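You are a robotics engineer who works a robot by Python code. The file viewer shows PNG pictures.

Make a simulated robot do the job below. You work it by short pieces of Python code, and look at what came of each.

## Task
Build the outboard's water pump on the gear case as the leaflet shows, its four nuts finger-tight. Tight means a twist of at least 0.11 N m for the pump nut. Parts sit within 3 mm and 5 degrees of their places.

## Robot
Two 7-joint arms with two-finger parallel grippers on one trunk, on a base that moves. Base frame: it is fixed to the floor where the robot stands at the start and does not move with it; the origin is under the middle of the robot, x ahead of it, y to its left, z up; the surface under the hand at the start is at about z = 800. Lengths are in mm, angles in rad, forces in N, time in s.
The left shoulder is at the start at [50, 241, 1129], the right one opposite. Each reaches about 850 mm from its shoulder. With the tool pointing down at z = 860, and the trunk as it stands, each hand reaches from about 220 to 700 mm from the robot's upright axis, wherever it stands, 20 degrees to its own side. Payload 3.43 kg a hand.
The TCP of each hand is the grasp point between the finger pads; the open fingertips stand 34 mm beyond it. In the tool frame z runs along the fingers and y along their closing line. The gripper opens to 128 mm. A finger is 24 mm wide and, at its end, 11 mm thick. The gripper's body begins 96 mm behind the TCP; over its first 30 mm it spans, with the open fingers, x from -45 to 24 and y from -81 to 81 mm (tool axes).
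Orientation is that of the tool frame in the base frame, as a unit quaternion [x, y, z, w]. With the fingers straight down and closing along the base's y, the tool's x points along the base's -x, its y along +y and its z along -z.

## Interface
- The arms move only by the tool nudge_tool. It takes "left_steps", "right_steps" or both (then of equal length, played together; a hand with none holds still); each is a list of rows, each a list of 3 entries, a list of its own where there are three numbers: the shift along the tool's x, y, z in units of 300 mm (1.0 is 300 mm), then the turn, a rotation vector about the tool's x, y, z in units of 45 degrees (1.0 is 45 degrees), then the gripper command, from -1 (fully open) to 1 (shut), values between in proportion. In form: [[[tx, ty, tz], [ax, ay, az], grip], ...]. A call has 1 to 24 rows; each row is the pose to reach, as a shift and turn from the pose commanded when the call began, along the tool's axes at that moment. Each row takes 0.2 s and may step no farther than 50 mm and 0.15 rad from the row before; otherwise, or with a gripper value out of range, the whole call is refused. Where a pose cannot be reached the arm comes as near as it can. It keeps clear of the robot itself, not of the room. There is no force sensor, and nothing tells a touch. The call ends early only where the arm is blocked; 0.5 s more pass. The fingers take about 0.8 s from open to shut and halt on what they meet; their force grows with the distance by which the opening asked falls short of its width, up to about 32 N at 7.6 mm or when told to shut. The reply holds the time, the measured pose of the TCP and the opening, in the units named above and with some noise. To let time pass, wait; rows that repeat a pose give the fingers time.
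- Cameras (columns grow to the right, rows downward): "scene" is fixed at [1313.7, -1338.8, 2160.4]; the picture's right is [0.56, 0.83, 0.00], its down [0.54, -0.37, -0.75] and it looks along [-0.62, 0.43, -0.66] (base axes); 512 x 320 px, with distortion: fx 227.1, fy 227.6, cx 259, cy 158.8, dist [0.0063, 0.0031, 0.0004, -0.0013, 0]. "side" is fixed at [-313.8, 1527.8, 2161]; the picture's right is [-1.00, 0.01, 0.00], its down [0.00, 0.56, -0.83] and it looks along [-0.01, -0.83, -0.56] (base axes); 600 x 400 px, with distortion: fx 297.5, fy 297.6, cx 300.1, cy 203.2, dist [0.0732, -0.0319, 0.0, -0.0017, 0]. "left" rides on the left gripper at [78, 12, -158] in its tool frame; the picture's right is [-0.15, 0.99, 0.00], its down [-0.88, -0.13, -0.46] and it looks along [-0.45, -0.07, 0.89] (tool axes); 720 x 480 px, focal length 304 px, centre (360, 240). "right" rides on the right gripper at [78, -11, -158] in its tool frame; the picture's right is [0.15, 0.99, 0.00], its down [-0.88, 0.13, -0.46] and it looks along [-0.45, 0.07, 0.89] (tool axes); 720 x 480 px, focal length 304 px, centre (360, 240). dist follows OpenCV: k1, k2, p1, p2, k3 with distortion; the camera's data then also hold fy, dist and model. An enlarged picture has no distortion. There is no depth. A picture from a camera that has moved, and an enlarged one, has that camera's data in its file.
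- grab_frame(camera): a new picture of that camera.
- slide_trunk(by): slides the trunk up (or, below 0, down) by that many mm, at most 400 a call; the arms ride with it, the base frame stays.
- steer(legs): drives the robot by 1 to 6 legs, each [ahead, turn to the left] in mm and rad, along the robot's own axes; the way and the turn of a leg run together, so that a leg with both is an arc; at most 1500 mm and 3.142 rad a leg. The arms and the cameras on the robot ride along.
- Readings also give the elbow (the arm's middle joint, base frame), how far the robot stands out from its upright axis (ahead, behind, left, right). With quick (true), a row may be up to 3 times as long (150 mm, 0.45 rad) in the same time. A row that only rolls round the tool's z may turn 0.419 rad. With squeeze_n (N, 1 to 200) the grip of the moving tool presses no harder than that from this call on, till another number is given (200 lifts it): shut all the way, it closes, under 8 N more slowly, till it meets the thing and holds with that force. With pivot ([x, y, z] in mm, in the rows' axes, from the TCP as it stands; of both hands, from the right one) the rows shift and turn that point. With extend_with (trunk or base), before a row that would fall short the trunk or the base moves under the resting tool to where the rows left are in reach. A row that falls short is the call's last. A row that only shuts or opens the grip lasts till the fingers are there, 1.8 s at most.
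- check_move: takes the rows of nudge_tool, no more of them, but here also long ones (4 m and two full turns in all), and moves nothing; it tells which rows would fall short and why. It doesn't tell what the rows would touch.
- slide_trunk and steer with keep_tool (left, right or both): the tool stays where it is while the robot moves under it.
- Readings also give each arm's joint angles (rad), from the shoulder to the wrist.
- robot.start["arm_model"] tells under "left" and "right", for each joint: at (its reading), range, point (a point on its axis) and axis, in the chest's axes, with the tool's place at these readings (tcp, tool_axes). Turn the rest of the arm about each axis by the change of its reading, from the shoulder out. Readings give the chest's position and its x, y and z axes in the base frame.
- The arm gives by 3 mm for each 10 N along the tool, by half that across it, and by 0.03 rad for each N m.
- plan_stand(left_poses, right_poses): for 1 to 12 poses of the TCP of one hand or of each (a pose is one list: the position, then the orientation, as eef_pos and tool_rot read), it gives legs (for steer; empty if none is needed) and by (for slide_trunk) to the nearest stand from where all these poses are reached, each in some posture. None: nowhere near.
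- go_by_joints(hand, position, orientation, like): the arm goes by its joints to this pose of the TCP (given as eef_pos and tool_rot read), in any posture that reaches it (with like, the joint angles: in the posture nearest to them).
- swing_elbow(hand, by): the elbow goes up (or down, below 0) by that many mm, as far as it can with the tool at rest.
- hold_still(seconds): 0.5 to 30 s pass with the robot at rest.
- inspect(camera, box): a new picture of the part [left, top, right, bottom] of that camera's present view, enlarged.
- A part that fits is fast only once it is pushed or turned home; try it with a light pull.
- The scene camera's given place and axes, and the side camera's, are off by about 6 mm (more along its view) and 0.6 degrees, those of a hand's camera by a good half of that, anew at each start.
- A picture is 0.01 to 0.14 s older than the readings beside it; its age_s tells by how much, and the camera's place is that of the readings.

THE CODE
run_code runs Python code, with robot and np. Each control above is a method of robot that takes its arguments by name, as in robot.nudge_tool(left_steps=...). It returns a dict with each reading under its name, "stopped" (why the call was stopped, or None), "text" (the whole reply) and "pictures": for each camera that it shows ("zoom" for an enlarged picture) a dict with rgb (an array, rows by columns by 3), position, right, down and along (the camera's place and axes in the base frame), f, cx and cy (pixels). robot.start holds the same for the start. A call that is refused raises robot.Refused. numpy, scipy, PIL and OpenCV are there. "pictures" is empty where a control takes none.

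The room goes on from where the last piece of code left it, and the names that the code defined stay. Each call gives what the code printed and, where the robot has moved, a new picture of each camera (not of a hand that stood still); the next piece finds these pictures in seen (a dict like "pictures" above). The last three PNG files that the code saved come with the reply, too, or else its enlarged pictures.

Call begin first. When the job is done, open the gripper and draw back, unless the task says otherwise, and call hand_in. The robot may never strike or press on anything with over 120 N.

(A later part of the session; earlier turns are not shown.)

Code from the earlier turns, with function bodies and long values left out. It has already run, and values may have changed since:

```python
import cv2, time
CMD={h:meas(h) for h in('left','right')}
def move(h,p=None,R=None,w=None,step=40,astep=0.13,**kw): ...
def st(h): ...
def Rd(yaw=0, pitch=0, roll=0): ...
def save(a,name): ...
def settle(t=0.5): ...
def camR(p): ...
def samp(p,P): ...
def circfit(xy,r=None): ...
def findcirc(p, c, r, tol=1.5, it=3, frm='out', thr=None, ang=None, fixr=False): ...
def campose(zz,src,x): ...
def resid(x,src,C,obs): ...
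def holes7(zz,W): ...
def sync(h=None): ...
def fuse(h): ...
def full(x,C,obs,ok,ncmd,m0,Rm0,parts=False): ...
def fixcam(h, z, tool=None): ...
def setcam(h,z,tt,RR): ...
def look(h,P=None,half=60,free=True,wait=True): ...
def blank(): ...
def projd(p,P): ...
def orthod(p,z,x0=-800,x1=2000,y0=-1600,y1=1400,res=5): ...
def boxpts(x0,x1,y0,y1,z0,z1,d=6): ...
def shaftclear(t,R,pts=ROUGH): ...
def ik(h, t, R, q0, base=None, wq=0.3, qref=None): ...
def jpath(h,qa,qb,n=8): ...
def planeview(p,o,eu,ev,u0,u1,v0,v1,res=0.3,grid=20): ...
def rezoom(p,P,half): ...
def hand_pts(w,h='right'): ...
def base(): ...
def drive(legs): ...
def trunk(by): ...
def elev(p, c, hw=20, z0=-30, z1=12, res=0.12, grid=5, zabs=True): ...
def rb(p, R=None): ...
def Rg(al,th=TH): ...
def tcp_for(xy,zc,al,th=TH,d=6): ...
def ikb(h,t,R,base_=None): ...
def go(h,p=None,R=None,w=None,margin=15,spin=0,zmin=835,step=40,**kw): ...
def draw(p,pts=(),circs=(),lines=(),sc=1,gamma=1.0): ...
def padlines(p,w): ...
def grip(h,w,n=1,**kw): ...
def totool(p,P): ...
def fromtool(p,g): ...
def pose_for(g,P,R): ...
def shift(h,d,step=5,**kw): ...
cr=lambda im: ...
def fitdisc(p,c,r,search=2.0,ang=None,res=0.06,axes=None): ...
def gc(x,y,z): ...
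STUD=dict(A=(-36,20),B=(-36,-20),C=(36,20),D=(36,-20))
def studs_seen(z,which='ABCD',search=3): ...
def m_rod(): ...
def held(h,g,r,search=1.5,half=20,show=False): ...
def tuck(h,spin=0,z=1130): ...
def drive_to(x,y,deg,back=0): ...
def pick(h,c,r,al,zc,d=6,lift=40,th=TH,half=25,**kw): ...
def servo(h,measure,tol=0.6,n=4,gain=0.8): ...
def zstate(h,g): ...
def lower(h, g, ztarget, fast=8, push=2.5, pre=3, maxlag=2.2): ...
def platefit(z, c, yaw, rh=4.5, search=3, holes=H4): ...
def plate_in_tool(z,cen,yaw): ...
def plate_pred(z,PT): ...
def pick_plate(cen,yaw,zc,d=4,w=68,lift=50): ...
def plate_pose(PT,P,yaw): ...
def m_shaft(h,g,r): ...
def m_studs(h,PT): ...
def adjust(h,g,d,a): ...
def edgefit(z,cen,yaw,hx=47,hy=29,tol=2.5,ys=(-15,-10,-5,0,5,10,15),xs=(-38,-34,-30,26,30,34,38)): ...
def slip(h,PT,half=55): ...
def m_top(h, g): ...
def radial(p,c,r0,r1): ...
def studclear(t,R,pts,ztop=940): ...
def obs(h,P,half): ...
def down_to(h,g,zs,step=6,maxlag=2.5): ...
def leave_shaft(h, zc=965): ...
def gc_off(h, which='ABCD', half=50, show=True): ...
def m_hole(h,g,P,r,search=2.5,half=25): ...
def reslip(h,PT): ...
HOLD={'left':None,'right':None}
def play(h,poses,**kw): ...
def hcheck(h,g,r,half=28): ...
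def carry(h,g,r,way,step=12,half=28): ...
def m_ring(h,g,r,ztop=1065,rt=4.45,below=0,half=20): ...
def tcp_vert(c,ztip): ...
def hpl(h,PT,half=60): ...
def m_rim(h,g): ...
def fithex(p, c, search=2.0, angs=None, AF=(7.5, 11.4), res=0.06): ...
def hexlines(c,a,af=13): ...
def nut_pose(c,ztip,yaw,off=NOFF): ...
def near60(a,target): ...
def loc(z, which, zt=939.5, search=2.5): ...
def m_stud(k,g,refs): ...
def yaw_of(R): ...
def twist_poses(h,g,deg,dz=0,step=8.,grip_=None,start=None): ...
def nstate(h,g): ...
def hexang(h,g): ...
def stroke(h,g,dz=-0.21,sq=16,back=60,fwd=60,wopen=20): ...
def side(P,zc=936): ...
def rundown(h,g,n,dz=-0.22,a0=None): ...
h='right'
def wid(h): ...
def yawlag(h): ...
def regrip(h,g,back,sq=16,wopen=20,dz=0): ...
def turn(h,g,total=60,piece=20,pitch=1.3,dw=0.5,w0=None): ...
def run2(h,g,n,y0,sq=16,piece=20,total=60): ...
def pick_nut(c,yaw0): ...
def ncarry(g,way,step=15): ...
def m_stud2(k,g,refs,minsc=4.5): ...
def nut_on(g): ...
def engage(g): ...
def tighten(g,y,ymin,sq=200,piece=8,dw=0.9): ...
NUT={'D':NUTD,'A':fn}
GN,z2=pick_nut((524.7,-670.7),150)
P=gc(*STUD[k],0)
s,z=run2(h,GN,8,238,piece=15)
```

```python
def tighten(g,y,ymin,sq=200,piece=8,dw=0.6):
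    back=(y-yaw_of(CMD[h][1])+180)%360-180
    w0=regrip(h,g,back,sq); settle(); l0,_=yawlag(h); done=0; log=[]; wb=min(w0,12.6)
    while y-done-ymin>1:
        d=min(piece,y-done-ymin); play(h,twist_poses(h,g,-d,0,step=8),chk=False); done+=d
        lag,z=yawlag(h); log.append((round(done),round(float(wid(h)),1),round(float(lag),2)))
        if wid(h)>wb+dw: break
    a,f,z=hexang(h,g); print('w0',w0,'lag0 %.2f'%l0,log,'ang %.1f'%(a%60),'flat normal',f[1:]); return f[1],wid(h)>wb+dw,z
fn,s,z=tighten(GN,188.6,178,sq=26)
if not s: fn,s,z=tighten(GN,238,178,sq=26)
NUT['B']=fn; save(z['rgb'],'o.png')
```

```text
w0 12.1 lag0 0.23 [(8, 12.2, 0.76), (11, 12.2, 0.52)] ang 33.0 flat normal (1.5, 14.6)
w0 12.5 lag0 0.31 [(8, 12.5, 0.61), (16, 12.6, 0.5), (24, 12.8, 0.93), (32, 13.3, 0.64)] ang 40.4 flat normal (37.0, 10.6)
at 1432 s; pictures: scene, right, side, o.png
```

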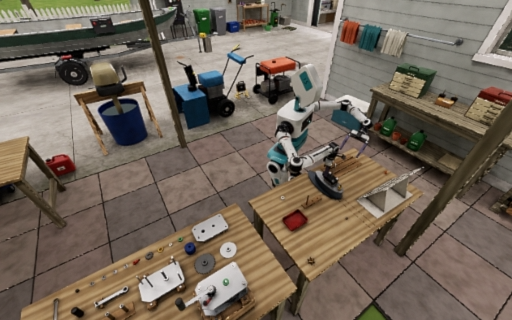

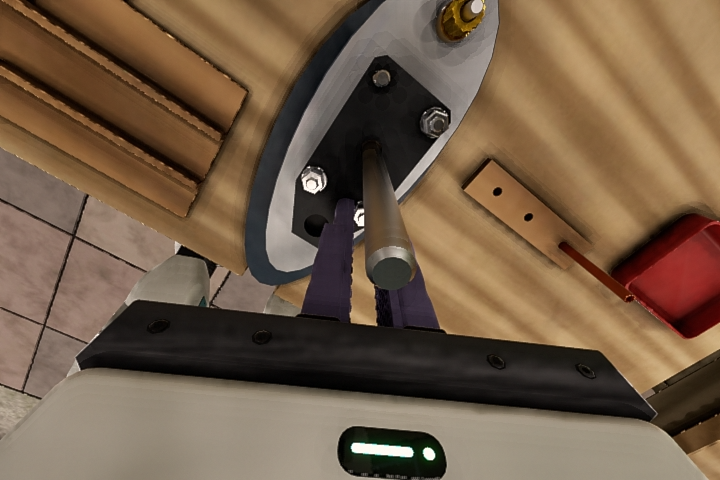

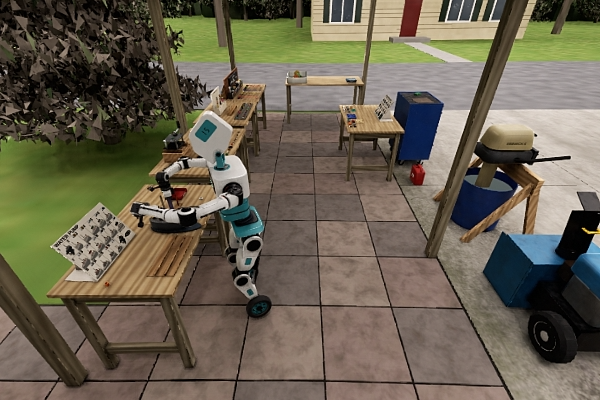

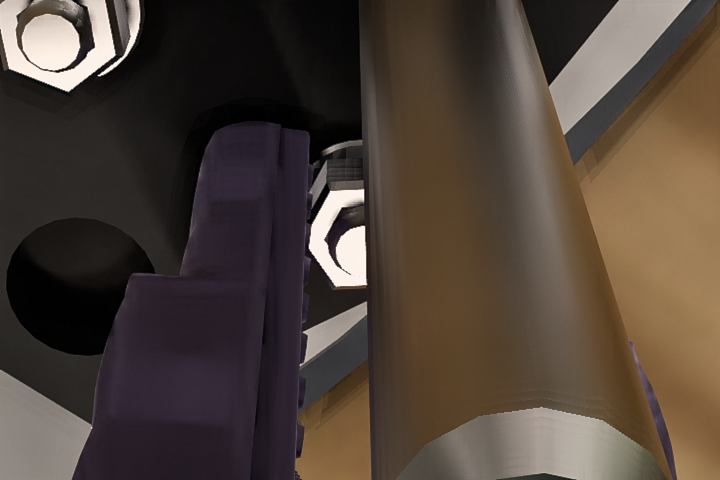

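```python
grip(h,21,n=2,squeeze_n=200); go(h,CMD[h][0]+[0,0,45],margin=4,step=10)
go(h,[550,-260,1020],Rd(200,0),margin=8); go(h,[600,-360,1040],Rd(195,-5)); 
c=np.array([886.7,-299,810.5])
for al in (-20,0,10,20,40):
    for th in (15,20,25): print(al,th,ikb(h,*tcp_for(c,803,al,th,4)),ikb(h,*tcp_for(c,850,al,th,4)))
go(h,[780,-350,1000],Rg(10,25)); z=look(h,c,25); print(fithex(z,c,5)); save(z['rgb'],'o.png')
```

```text
-20 15 [] [array([ 1.46,  0.39, -1.82,  0.46,  1.58, -1.18, -2.28])]
-20 20 [array([ 1.4 ,  0.43, -1.85,  0.59,  1.47, -1.04, -2.12])] [array([ 1.48,  0.49, -1.83,  0.72,  1.43, -1.13, -2.08])]
-20 25 [array([ 1.41,  0.49, -1.87,  0.78,  1.3 , -1.01, -1.93])] [array([ 1.5 ,  0.55, -1.86,  0.88,  1.3 , -1.09, -1.92])]
0 15 [array([ 1.37,  0.41, -1.77,  0.43,  1.63, -1.05, -2.69])] [array([ 1.47,  0.49, -1.78,  0.59,  1.6 , -1.12, -2.61])]
0 20 [array([ 1.4 ,  0.54, -1.82,  0.73,  1.5 , -0.95, -2.47])] [array([ 1.49,  0.6 , -1.81,  0.83,  1.49, -1.03, -2.43])]
0 25 [array([ 1.4 ,  0.62, -1.83,  0.91,  1.34, -0.88, -2.28])] [array([ 1.49,  0.67, -1.83,  1.  ,  1.34, -0.97, -2.27])]
10 15 [array([ 1.36,  0.44, -1.74,  0.44,  1.66, -1.04, -2.89])] [array([ 1.46,  0.52, -1.75,  0.6 ,  1.63, -1.11, -2.81])]
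10 20 [array([ 1.39,  0.58, -1.79,  0.74,  1.54, -0.92, -2.69])] [array([ 1.48,  0.63, -1.79,  0.84,  1.53, -1.  , -2.65])]
10 25 [array([ 1.39,  0.66, -1.82,  0.92,  1.41, -0.83, -2.52])] [array([ 1.48,  0.71, -1.81,  1.01,  1.41, -0.92, -2.5 ])]
20 15 [] []
20 20 [array([ 1.37,  0.6 , -1.74,  0.72,  1.6 , -0.91, -2.94])] [array([ 1.46,  0.65, -1.75,  0.83,  1.58, -0.99, -2.89])]
20 25 [array([ 1.37,  0.69, -1.78,  0.91,  1.5 , -0.8 , -2.8 ])] [array([ 1.46,  0.74, -1.77,  1.  ,  1.49, -0.88, -2.77])]
40 15 [] [array([ 1.43,  0.49, -1.68,  0.45,  1.78, -1.14,  2.75])]
40 20 [array([ 1.34,  0.57, -1.67,  0.58,  1.78, -0.95,  2.78])] [array([ 1.43,  0.64, -1.69,  0.71,  1.75, -1.02,  2.86])]
40 25 [array([ 1.33,  0.69, -1.68,  0.77,  1.76, -0.83,  2.85])] [array([ 1.42,  0.74, -1.69,  0.87,  1.72, -0.9 ,  2.92])]
(array([ 888.56, -300.62,  810.5 ]), 28.5, 21.4)
at 1439 s; pictures: scene, right, side, o.png
```

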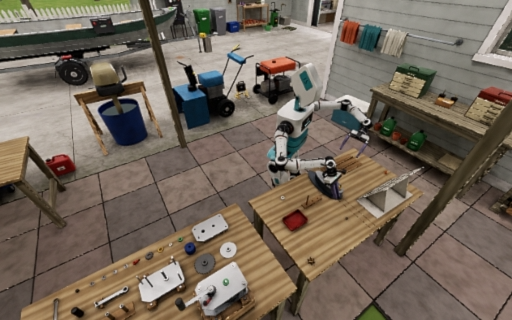

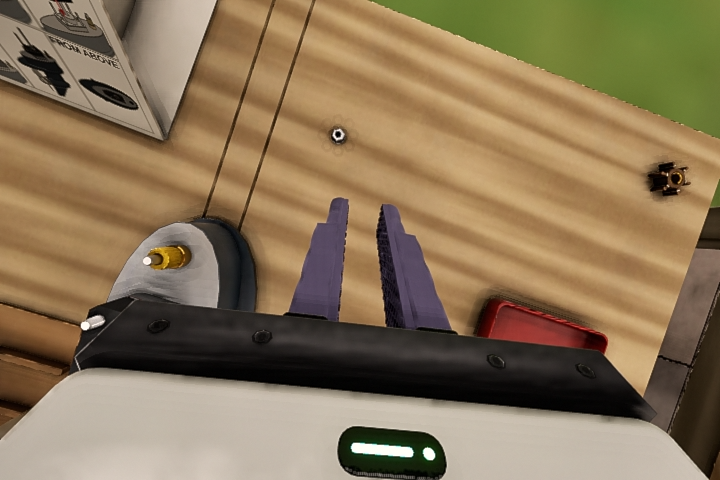

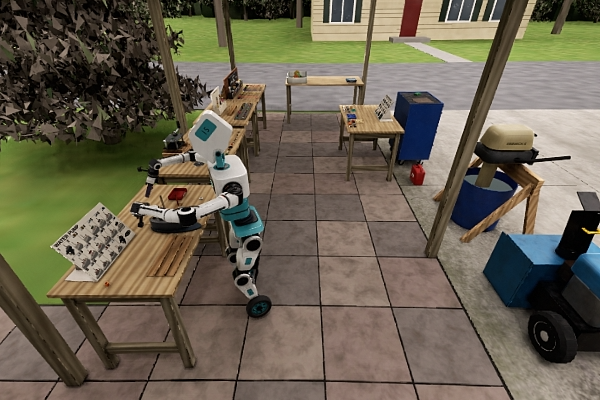

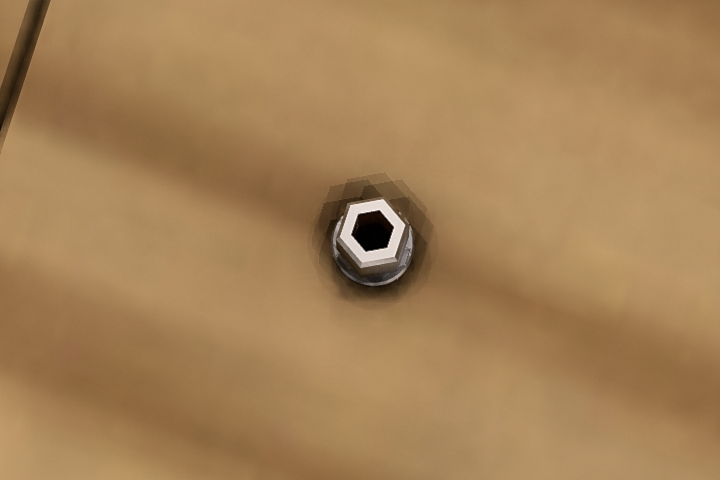

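```python
c=np.array([888.3,-300.4,810.5]); al=-28
go(h,*tcp_for(c,860,al,25,4),w=26); z=look(h,c,15); f=fithex(z,c,4); print(f)
go(h,*tcp_for(f[0],818,al,25,4),zmin=810,step=10); z=look(h,c,15); f=fithex(z,f[0],2); print(f); c=f[0]
move(h,*tcp_for(c,802.3,al,25,4),step=4); settle(); st(h); z=look(h,c,15,free=False); print(totool(z,fithex(z,c,2)[0]))
grip(h,0,squeeze_n=200); z1=look(h,c,15,free=False); f=fithex(z1,c,2,AF=(7.5,)); GL=totool(z1,f[0]); print('gripped',wid(h),f,GL)
shift(h,[0,0,10],step=4); z2=look(h,c+[0,0,10],15); f=fithex(z2,fromtool(z2,GL),1,AF=(7.5,)); print('lifted',wid(h),totool(z2,f[0])-GL,f[1:]); HOLD[h]=wid(h)
save(np.hstack([z1['rgb'],z2['rgb']]),'o.png')
```

```text
(array([ 887.76, -301.12,  810.5 ]), 29.0, 16.5)
(array([ 887.76, -300.82,  810.5 ]), 28.5, 15.7)
right t 1444.1 pos [ 880.5 -298.4  838.3] err [-0.644 -1.098  0.114] rot err deg [ 0.139 -0.156 -0.058] w 26.3 q [1.203, 0.429, -1.271, 0.674, 0.838, -1.218, -1.925]
[-5.159 -0.366 27.887]
gripped 12.1 (array([ 887.82, -301.18,  810.5 ]), 30.5, 21.1) [-5.559 -0.026 29.064]
lifted 12.1 [ 0.  0. -0.] (30.5, 16.8)
at 1447 s; pictures: scene, right, side, o.png
```

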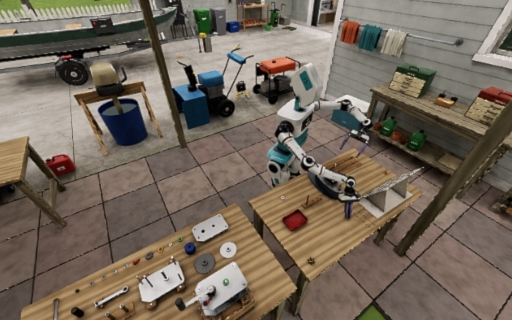

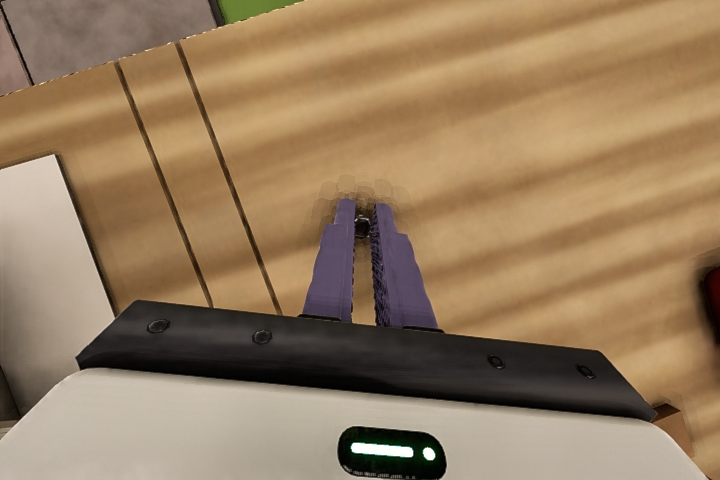

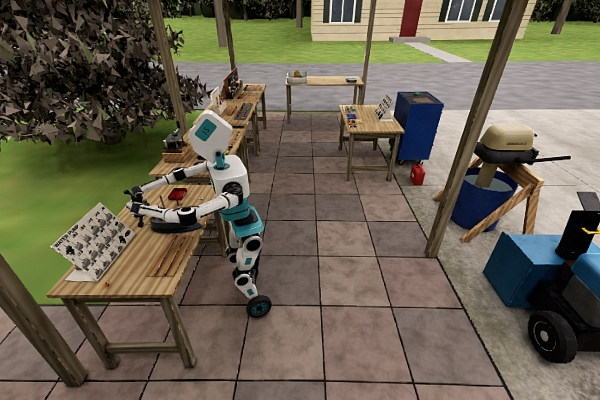

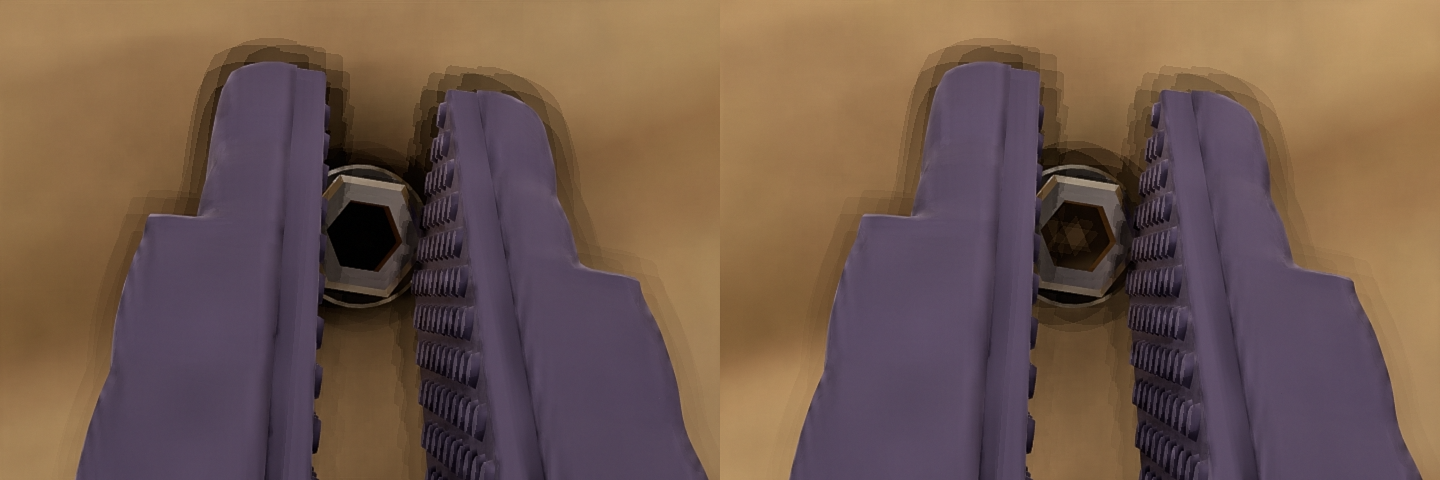

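```python
T=np.array([785.,-400,810.5]); R=CMD[h][1]
print(ikb(h,*nut_pose(T,803.5,90)),ikb(h,*nut_pose(T,860,90)))
go(h,*pose_for(GL,T+[0,0,10],R),step=12,zmin=805); print(wid(h))
down_to(h,GL,[813,811.2,810.2],step=3)
HOLD[h]=None; grip(h,24,n=3); settle(); shift(h,[0,0,40],step=8); z=look(h,T,15); f=fithex(z,T,3); print(f)
save(z['rgb'],'o.png')
```

```text
[array([ 1.44,  0.84, -1.83,  1.  ,  1.69, -1.22, -1.03])] [array([ 1.56,  0.89, -1.84,  1.08,  1.7 , -1.32, -1.  ])]
12.1
  part z 812.4 tool-cmd [-0.139 -0.615 -0.647] w 12.1
  part z 811.9 tool-cmd [-0.041 -0.773  0.654] w 12.1
  part z 809.8 tool-cmd [-0.82  -0.045 -0.429] w 12.1
(array([ 784.88, -400.84,  810.5 ]), 30.5, 16.2)
at 1457 s; pictures: scene, right, side, o.png
```

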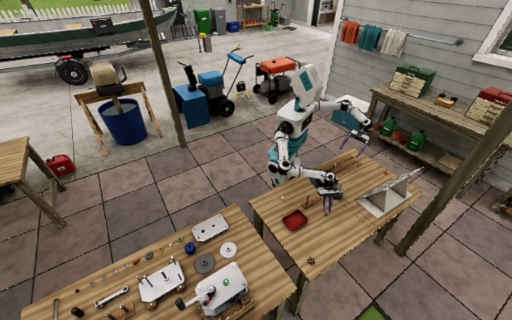

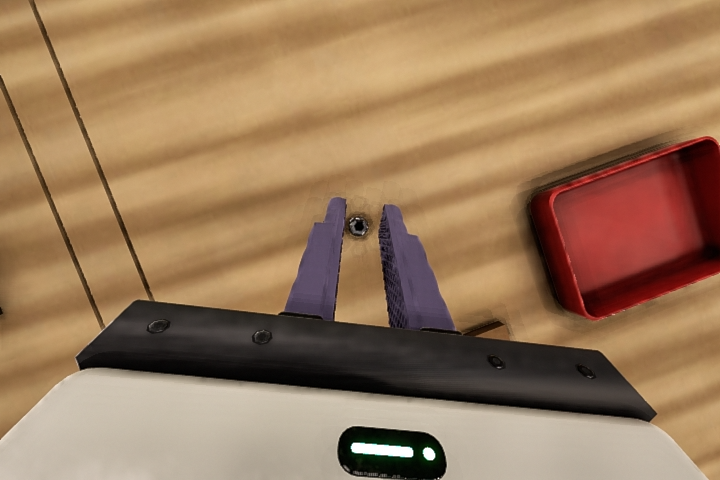

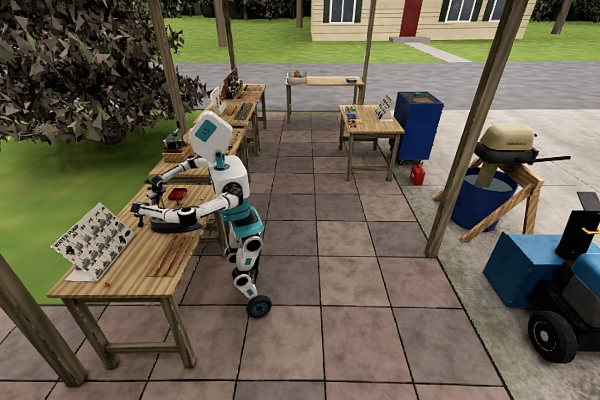

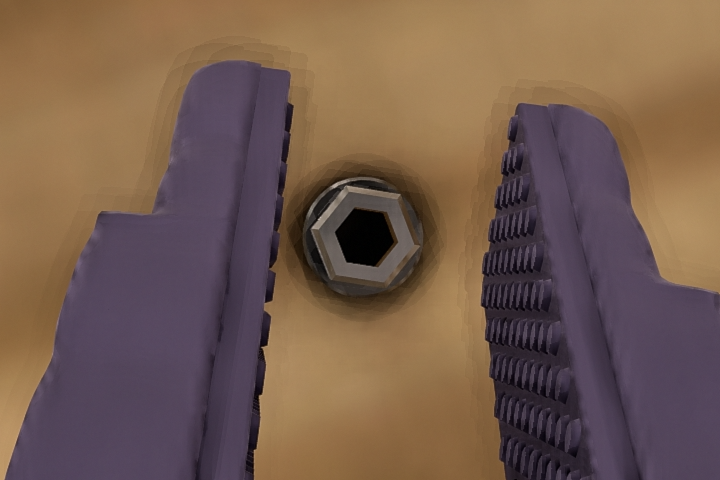

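```python
go(h,*nut_pose(f[0],860,90.5),w=26)
GN,z2=pick_nut(f[0],90)
k='C'; P=gc(*STUD[k],0)
ncarry(GN,[((780,-395,900),85),((750,-320,985),70),((700,-180,985),58),((P[0],P[1],975),58),((P[0],P[1],952),58)])
z0=look(h); c=fromtool(z0,GN); ims=[]
for r in 'ABD':
    Q=gc(*STUD[r],939.5); zz=rezoom(z0,Q,12); f=fitdisc(zz,Q,3.0,2.0); print(r,f[0]-Q,f[1:],'-> off',(gc(*STUD[k],939.5)+f[0]-Q-c)[:2])
    ims.append(planeview(zz,Q,np.array([0,-1.,0]),np.array([-1.,0,0]),-10,10,-10,10,0.05,5))
save(np.hstack(ims),'o.png')
```

```text
(array([ 784.7 , -400.96,  810.5 ]), 30.0, 18.5) 90.0
(array([ 784.52, -401.32,  810.5 ]), 30.0, 19.3) 90.0
gripped 11.9 (array([ 784.04, -401.74,  810.5 ]), 30.0, 18.9) [ 2.97  -0.055 27.159]
lifted 11.9 [0. 0. 0.] (30.0, 20.1)
grip [ 0.  0. -0.] (56.5, 17.6) 11.9
A [-1.08 -0.78  0.  ] (18.5, 6.5) -> off [-1.304 -1.099]
B [-1.08 -0.78  0.  ] (21.1, 6.3) -> off [-1.304 -1.099]
D [-1.08 -0.72  0.  ] (5.7, 2.6) -> off [-1.304 -1.039]
at 1475 s; pictures: scene, right, side, o.png
```

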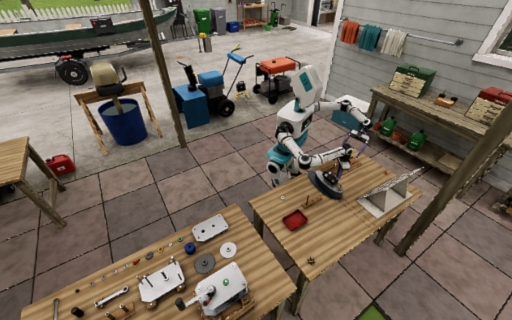

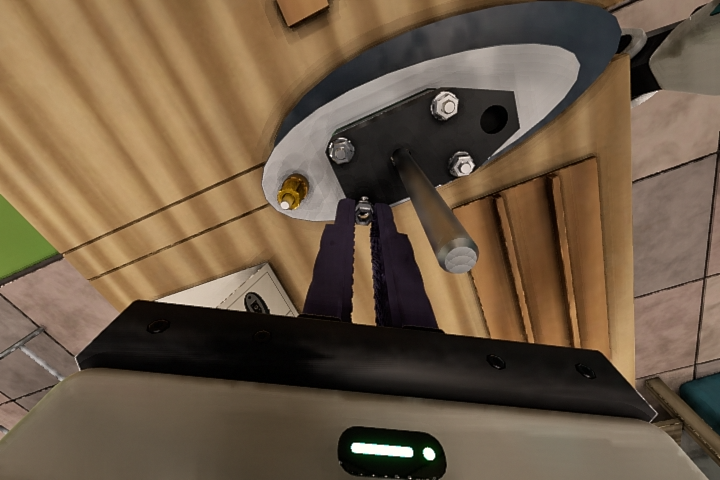

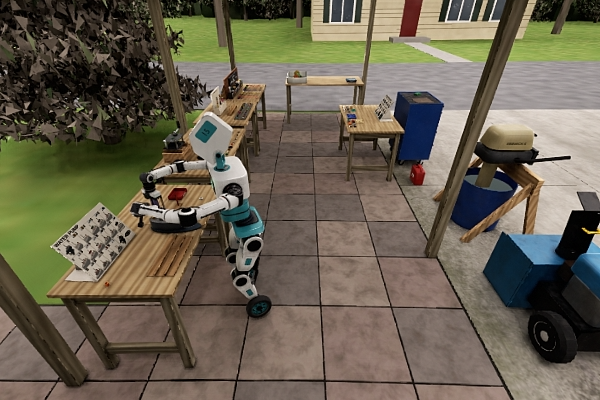

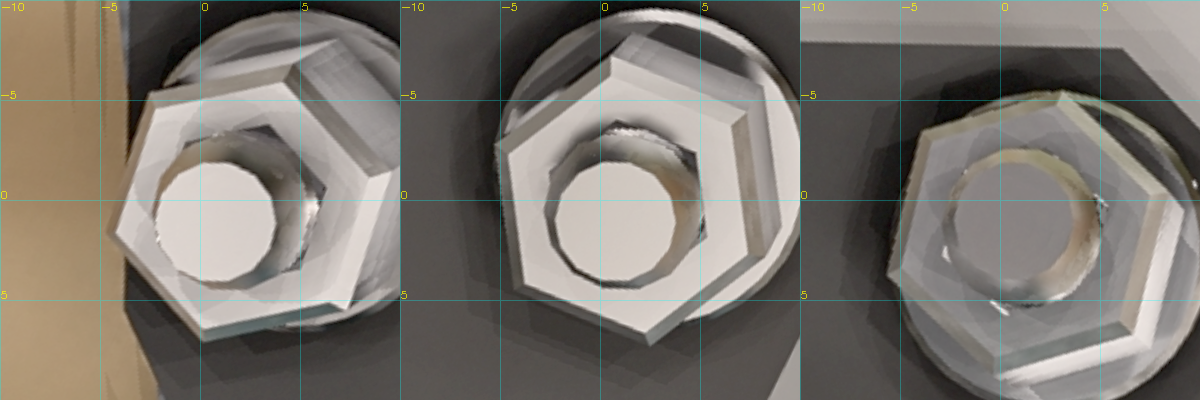

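```python
z=servo(h,m_stud2(k,GN,'AB'),tol=0.5)
z=nut_on(GN)
save(np.hstack([z['rgb'],cv2.resize(side(P,936),(480,480))]),'o.png')
```

```text
nut top [ 655.724 -176.258  951.78 ] stud [ 654.407 -177.394  939.5  ] spread 0.00 [18.3, 21.2]
  off [ -1.317  -1.135 -12.28 ]
  nut top [ 654.728 -177.192  951.77 ] stud [ 654.257 -176.914  939.5  ] spread 0.03 [18.1, 20.5]
  off [ -0.47    0.278 -12.27 ]
  nut top [ 654.647 -177.316  951.776] stud [ 655.037 -177.694  939.5  ] spread 0.03 [18.5, 20.4]
  off [  0.39   -0.378 -12.276]
  nut top [ 654.847 -177.436  951.773] stud [ 655.187 -177.784  939.5  ] spread 0.03 [18.4, 20.8]
  off [  0.34   -0.347 -12.273]
  nut top [ 654.308 -177.14   948.054] vs cmd [-0.456  0.265  0.054] yaw 57.9 lag -0.00 w 11.9
  nut top [ 654.714 -177.224  945.046] vs cmd [-0.051  0.181  0.046] yaw 57.8 lag -0.05 w 11.9
  nut top [ 655.272 -177.335  943.98 ] vs cmd [0.508 0.071 0.98 ] yaw 57.9 lag 0.02 w 11.9
  nut top [ 654.328 -176.987  941.496] vs cmd [-0.436  0.419 -0.004] yaw 57.9 lag -0.01 w 11.9
  nut top [ 654.326 -177.011  941.528] vs cmd [-0.438  0.395  1.328] yaw 57.9 lag -0.01 w 11.9
in grip [ 0.051 -0.032  0.   ] (58.0, 18.2)
at 1486 s; pictures: scene, right, side, o.png
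```

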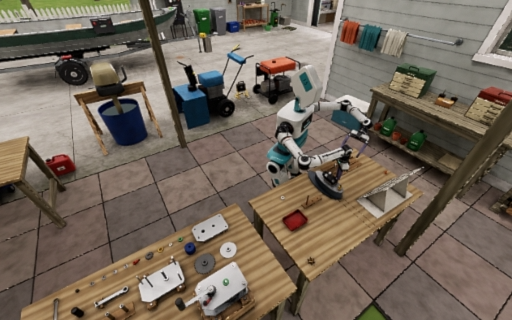

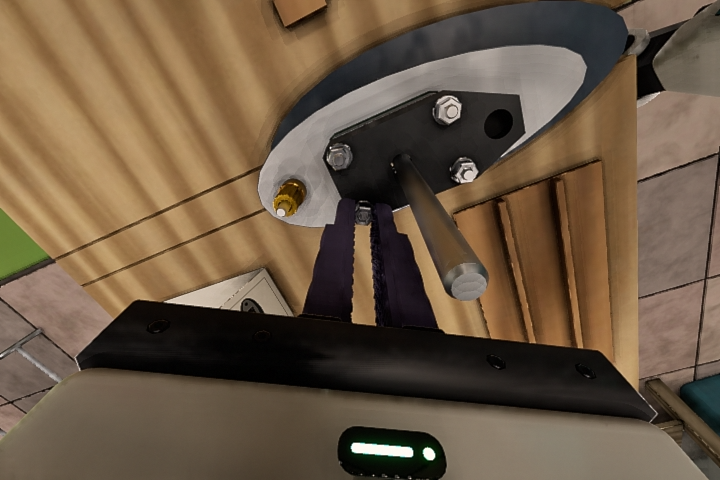

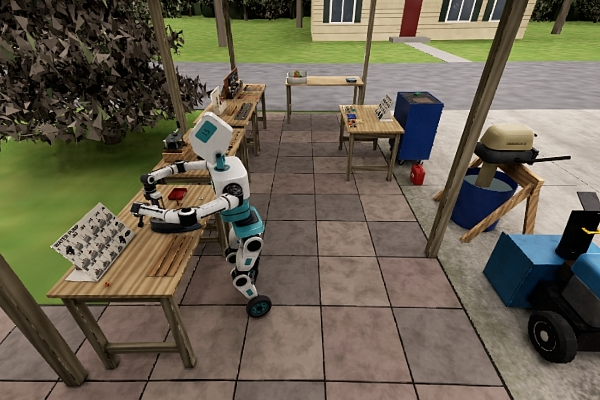

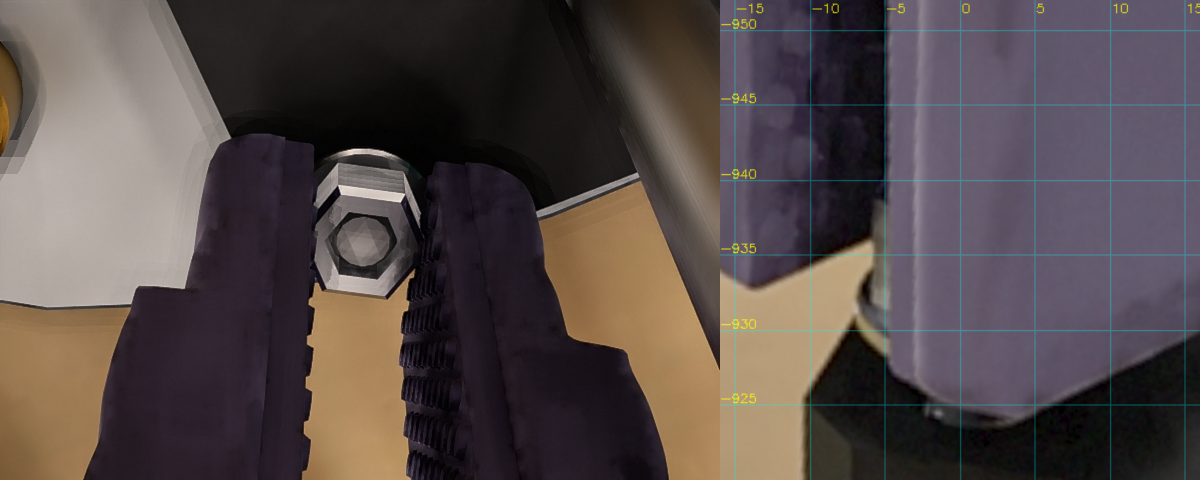

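```python
shift(h,[0,0,-0.6],chk=False)
z=engage(GN)
save(np.hstack([z['rgb'],cv2.resize(side(P,936),(480,480))]),'o.png')
```

```text
(60, False, [(11.9, 0.18), (11.9, 0.4), (11.9, 0.51)])
  nut top [ 654.284 -176.197  941.336] vs cmd [-0.481  1.209  1.953] yaw -1.6 lag 0.49 w 11.9
  nut top [ 654.348 -176.217  941.324] vs cmd [-0.416  1.189 -2.876] yaw -1.6 lag 0.48 w 11.9
in grip [-0. -0. -0.] (59.0, 22.0)
  nut top [ 654.1   -176.588  941.003] vs cmd [-0.664  0.818 -0.397] yaw -1.8 lag 0.34 w 11.9
at 1494 s; pictures: scene, right, side, o.png
```

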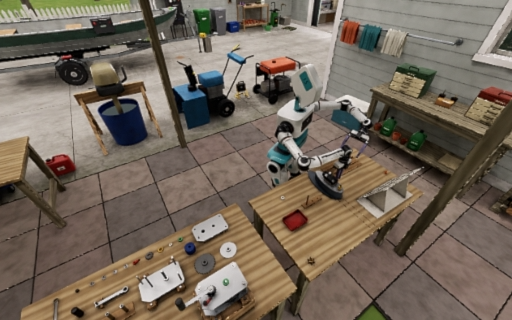

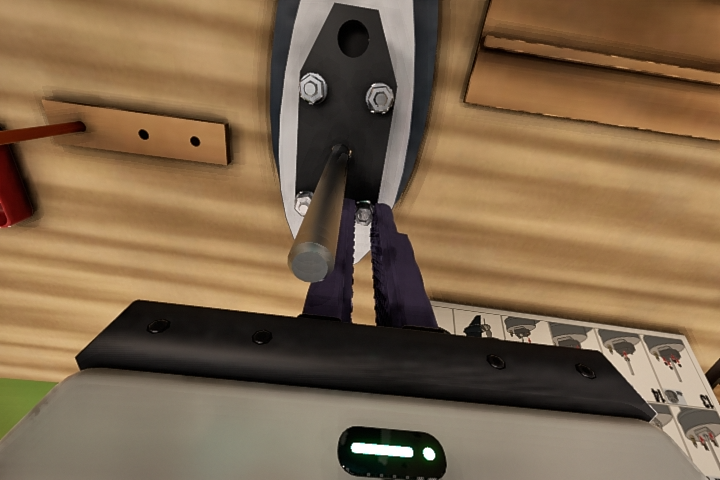

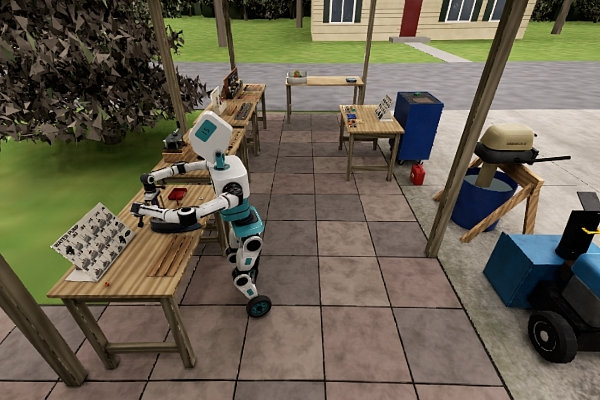

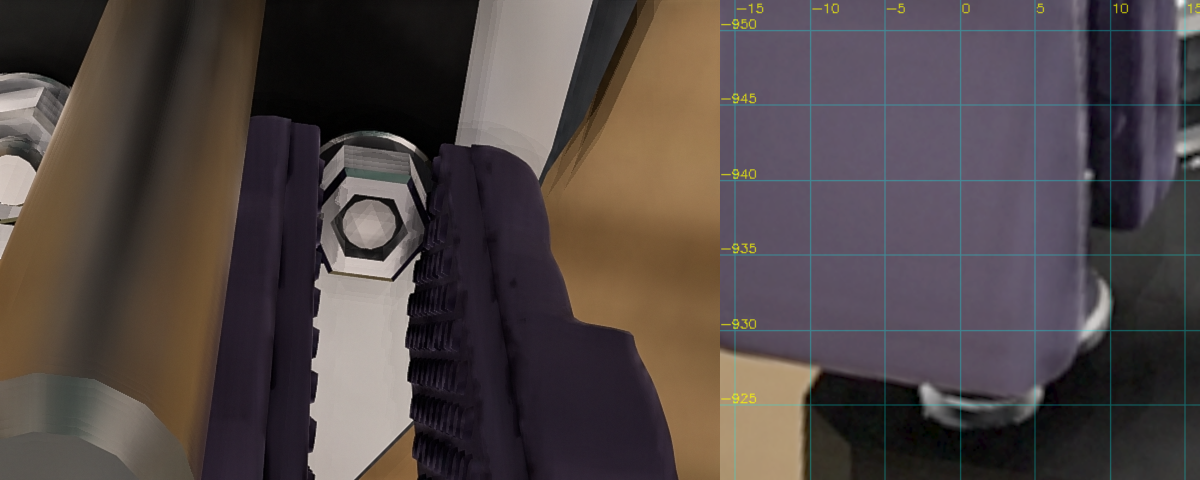

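```python
HOLD[h]=None
grip(h,20,n=2); shift(h,[-0.1,0.55,-0.2],chk=False)
s,z=run2(h,GN,19,58,piece=30)
save(np.hstack([side(P),cv2.resize(z['rgb'],(600,400))]),'o.png')
```

```text
w0 12.6 [(12.5, -0.12), (12.5, 0.14)] ang 30.4 z 939.7 vs cmd [-0.4  0.7 -1.3] seen [-0.5  0.1]
w0 12.5 [(12.5, 0.04), (12.5, -0.11)] ang 30.1 z 940.5 vs cmd [ 0.4  0.  -0.2] seen [0.5 0. ]
w0 12.6 [(12.6, -0.03), (12.6, -0.12)] ang 30.6 z 940.7 vs cmd [-0.6  0.2  0.2] seen [ 0.4 -0. ]
w0 12.6 [(12.5, 0.04), (12.5, 0.14)] ang 30.4 z 940.7 vs cmd [0.  0.1 0.4] seen [ 0.2 -0. ]
w0 12.6 [(12.5, -0.08), (12.5, 0.11)] ang 30.4 z 939.2 vs cmd [ 0.8 -0.6 -1. ] seen [-0.2  0.1]
w0 12.6 [(12.6, -0.02), (12.6, 0.3)] ang 30.2 z 939.7 vs cmd [-0.2 -0.2 -0.2] seen [ 0.4 -0. ]
w0 12.6 [(12.5, 0.04), (12.5, -0.21)] ang 30.2 z 939.8 vs cmd [0.3 0.1 0.1] seen [ 0.1 -0. ]
w0 12.6 [(12.6, 0.11), (12.6, -0.08)] ang 30.6 z 938.4 vs cmd [-0.1  0.3 -1. ] seen [-0.1  0. ]
w0 12.6 [(12.5, 0.02), (12.5, -0.03)] ang 29.5 z 939.9 vs cmd [ 0.3 -0.5  0.6] seen [ 1.1 -0.1]
w0 12.5 [(12.6, 0.25), (12.5, -0.47)] ang 30.0 z 939.9 vs cmd [ 1.4 -0.7  0.9] seen [ 1.3 -0.1]
w0 12.6 [(12.6, -0.09), (12.6, -0.05)] ang 30.5 z 939.0 vs cmd [-0.5  0.1  0.2] seen [ 0.1 -0. ]
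w0 12.6 [(12.6, -0.01), (12.6, 0.02)] ang 29.5 z 939.4 vs cmd [0.1 0.  0.8] seen [ 0.6 -0. ]
w0 12.6 [(12.6, -0.13), (12.6, 0.09)] ang 30.9 z 938.3 vs cmd [ 0.  -0.1 -0.1] seen [-0.2  0.1]
w0 12.6 [(12.6, -0.02), (12.6, -0.04)] ang 30.0 z 938.0 vs cmd [ 0.8  0.7 -0.2] seen [1.1 0. ]
w0 12.6 [(12.6, -0.03), (12.6, -0.09)] ang 29.6 z 937.3 vs cmd [ 0.8 -0.2 -0.6] seen [1.5 0. ]
w0 12.6 [(12.6, 0.22), (12.5, 0.11)] ang 30.4 z 938.0 vs cmd [1.3 0.5 0.2] seen [1.5 0.1]
w0 12.6 [(12.5, -0.1), (12.5, -0.06)] ang 29.6 z 937.5 vs cmd [ 0.2 -0.8  0. ] seen [ 1. -0.]
w0 12.6 [(12.5, -0.03), (12.5, 0.25)] ang 29.3 z 936.4 vs cmd [ 0.  -0.4 -0.9] seen [ 0.8 -0. ]
w0 12.6 [(12.6, -0.04), (12.6, -0.02)] ang 29.5 z 937.0 vs cmd [ 0.3  0.4 -0.1] seen [ 0.5 -0. ]
at 1591 s; pictures: scene, right, side, o.png
```

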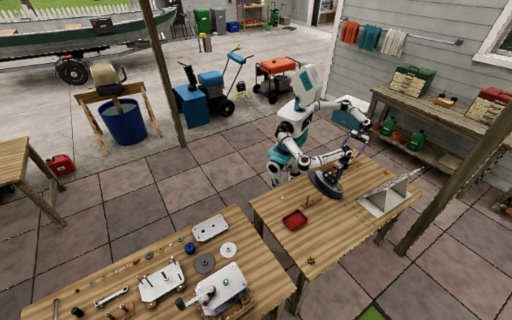

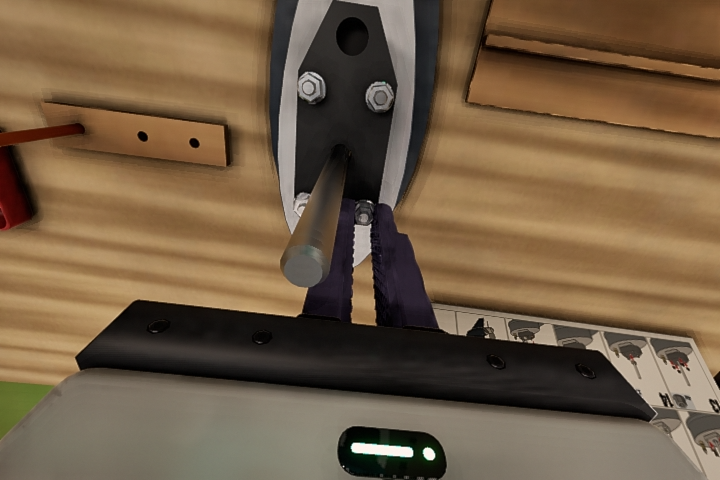

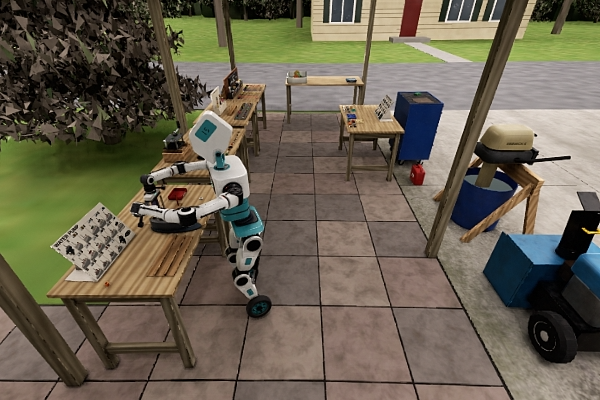

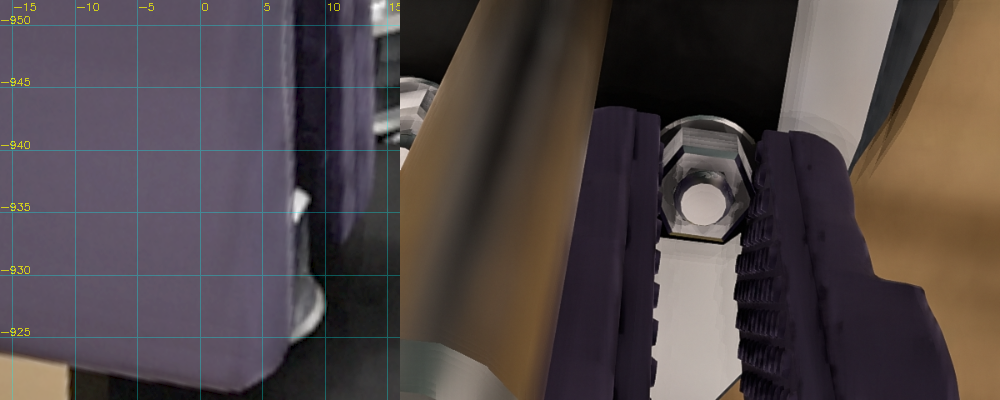

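```python
s,z=run2(h,GN,8,58,piece=15)
print(yaw_of(CMD[h][1]),hexang(h,GN)[1])
save(np.hstack([side(P),cv2.resize(z['rgb'],(600,400))]),'o.png')
```

```text
w0 12.6 [(12.6, 0.27), (12.5, 0.17), (12.5, -0.13), (12.6, 0.04)] ang 28.5 z 936.1 vs cmd [ 1.2 -0.3 -0.8] seen [1.  0.1]
w0 12.6 [(12.5, 0.08), (12.5, -0.1), (12.5, -0.14), (12.5, 0.23)] ang 30.3 z 938.6 vs cmd [ 0.2 -0.6  1.9] seen [ 1.2 -0.1]
w0 12.6 [(12.5, 0.01), (12.5, -0.05), (12.5, 0.07), (12.5, 0.12)] ang 30.4 z 937.5 vs cmd [ 0.7 -0.6  1.1] seen [ 0.2 -0. ]
w0 12.6 [(12.5, 0.07), (12.6, -0.14), (12.6, -0.04), (12.6, 0.17)] ang 30.3 z 935.1 vs cmd [ 0.4 -0.2 -1.1] seen [0.9 0.1]
w0 12.6 [(12.6, 0.3), (12.7, 0.25), (12.8, 0.31), (14.1, 0.28)] ang 50.7 z 935.2 vs cmd [-0.2  0.1 -0.8] seen [-0.4  0. ]
stall in stroke 5 after 60
-2.000000000000016 (array([ 654.863, -176.719,  935.193]), 19.0, 12.2)
at 1621 s; pictures: scene, side, o.png
```

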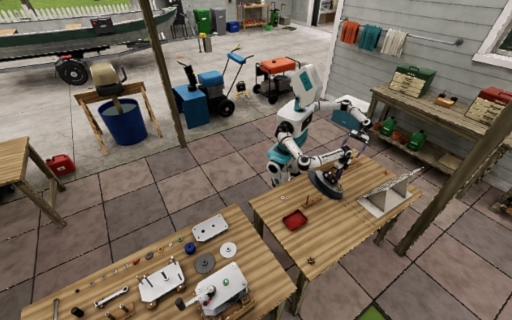

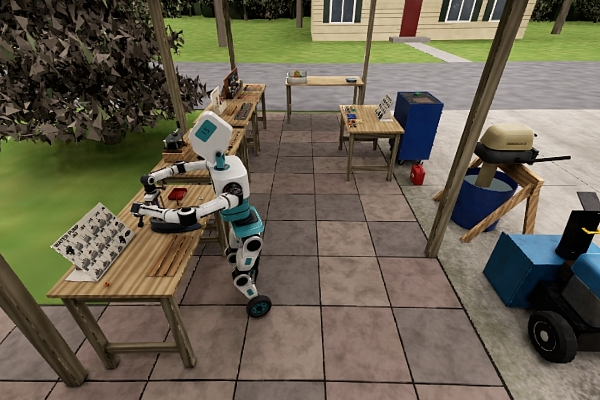

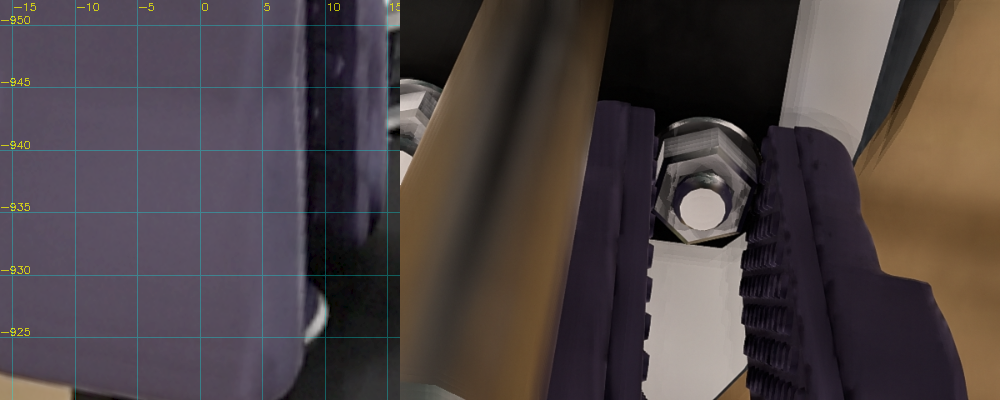

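```python
fn,s,z=tighten(GN,19,-2,sq=26,piece=7)
if not s: fn,s,z=tighten(GN,58,-2,sq=26)
NUT['C']=fn; print(NUT,yaw_of(CMD[h][1])); save(z['rgb'],'o.png')
```

```text
w0 12.8 lag0 -0.01 [(7, 12.8, 0.44), (14, 12.8, 0.51), (21, 12.8, 0.64)] ang 32.9 flat normal (1.5, 11.2)
w0 12.8 lag0 0.11 [(8, 12.9, 0.47), (16, 13.2, 0.47), (24, 13.8, 0.28)] ang 46.7 flat normal (51.0, 9.6)
{'D': 15.5, 'A': 12.5, 'B': 37.0, 'C': 51.0} 33.99999999999998
at 1631 s; pictures: scene, right, side, o.png
```

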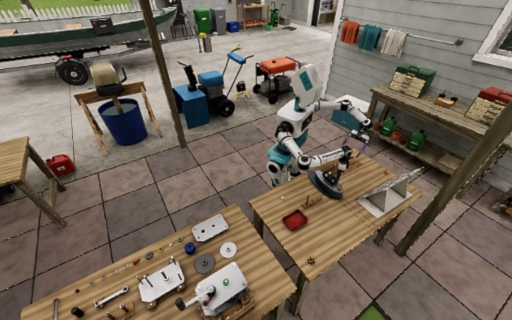

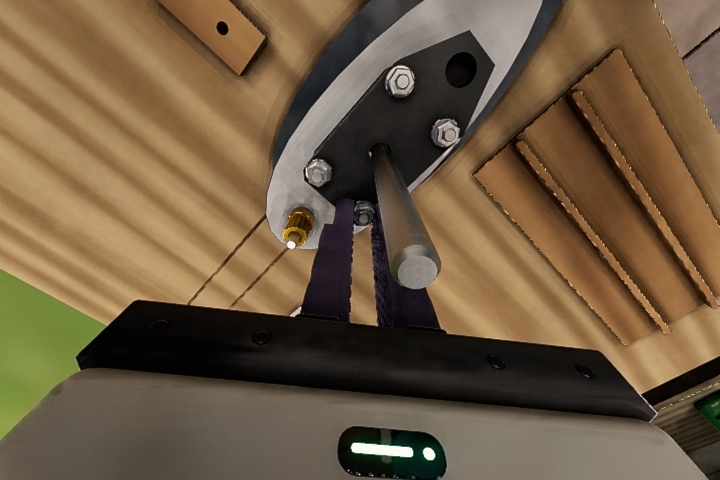

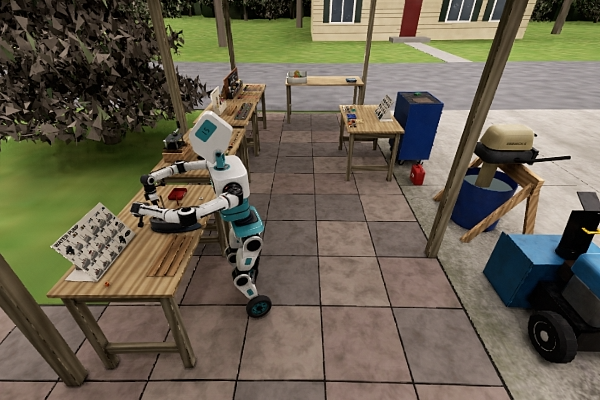

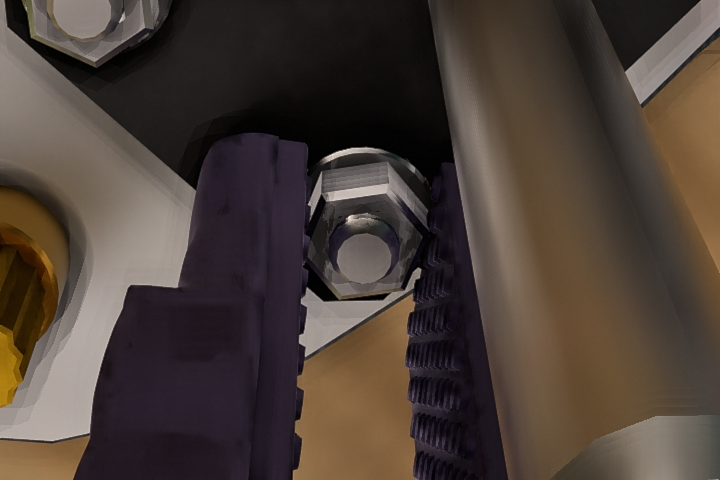

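```python
GN=np.array([3.,0,27.0]); ZN=936.2
def leave_nut():
    grip(h,21,n=2,squeeze_n=200); go(h,CMD[h][0]+[0,0,40],margin=4,step=10)
def onto_nut(k,y):
    T=gc(*STUD[k],ZN)+[-0.45,-0.3,0]
    go(h,*pose_for(GN,T+[0,0,16],Rd(y,0)),margin=4,step=12,w=22)
    z=look(h,T,14); f=fithex(z,T,2.5,AF=(11.4,)); d=f[0]-fromtool(z,GN); print(k,'seen',f,'off',d[:2])
    if f[2]>8 and np.linalg.norm(d[:2])<2.5: shift(h,[0.7*d[0],0.7*d[1],0],chk=False)
    shift(h,[0,0,-16],step=5); settle(); nstate(h,GN); return f
leave_nut()
go(h,*pose_for(GN,gc(55,0,985),Rd(0,0)),margin=5); go(h,*pose_for(GN,gc(36,-20,975),Rd(-44.5,0)),margin=5)
f=onto_nut('D',-44.5)
fn,s,z=tighten(GN,-44.5,-60,sq=26,piece=8)
if not s: fn,s,z=tighten(GN,0,-60,sq=26)
print(s); NUT['D']=fn; save(z['rgb'],'o.png')
```

```text
D seen (array([ 654.429, -216.306,  936.2  ]), 17.0, 6.8) off [-0.093  0.581]
  nut top [ 655.708 -216.486  935.942] vs cmd [1.341 0.399 0.15 ] yaw -44.6 lag -0.05 w 21.6
w0 12.3 lag0 0.20 [(8, 12.2, 0.45), (16, 12.2, 0.39)] ang 31.1 flat normal (1.5, 7.9)
w0 12.3 lag0 0.15 [(8, 12.2, 0.26), (16, 12.2, 0.39), (24, 12.3, 0.07), (32, 13.1, 0.4)] ang 40.1 flat normal (38.5, 5.2)
True
at 1651 s; pictures: scene, right, side, o.png
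```

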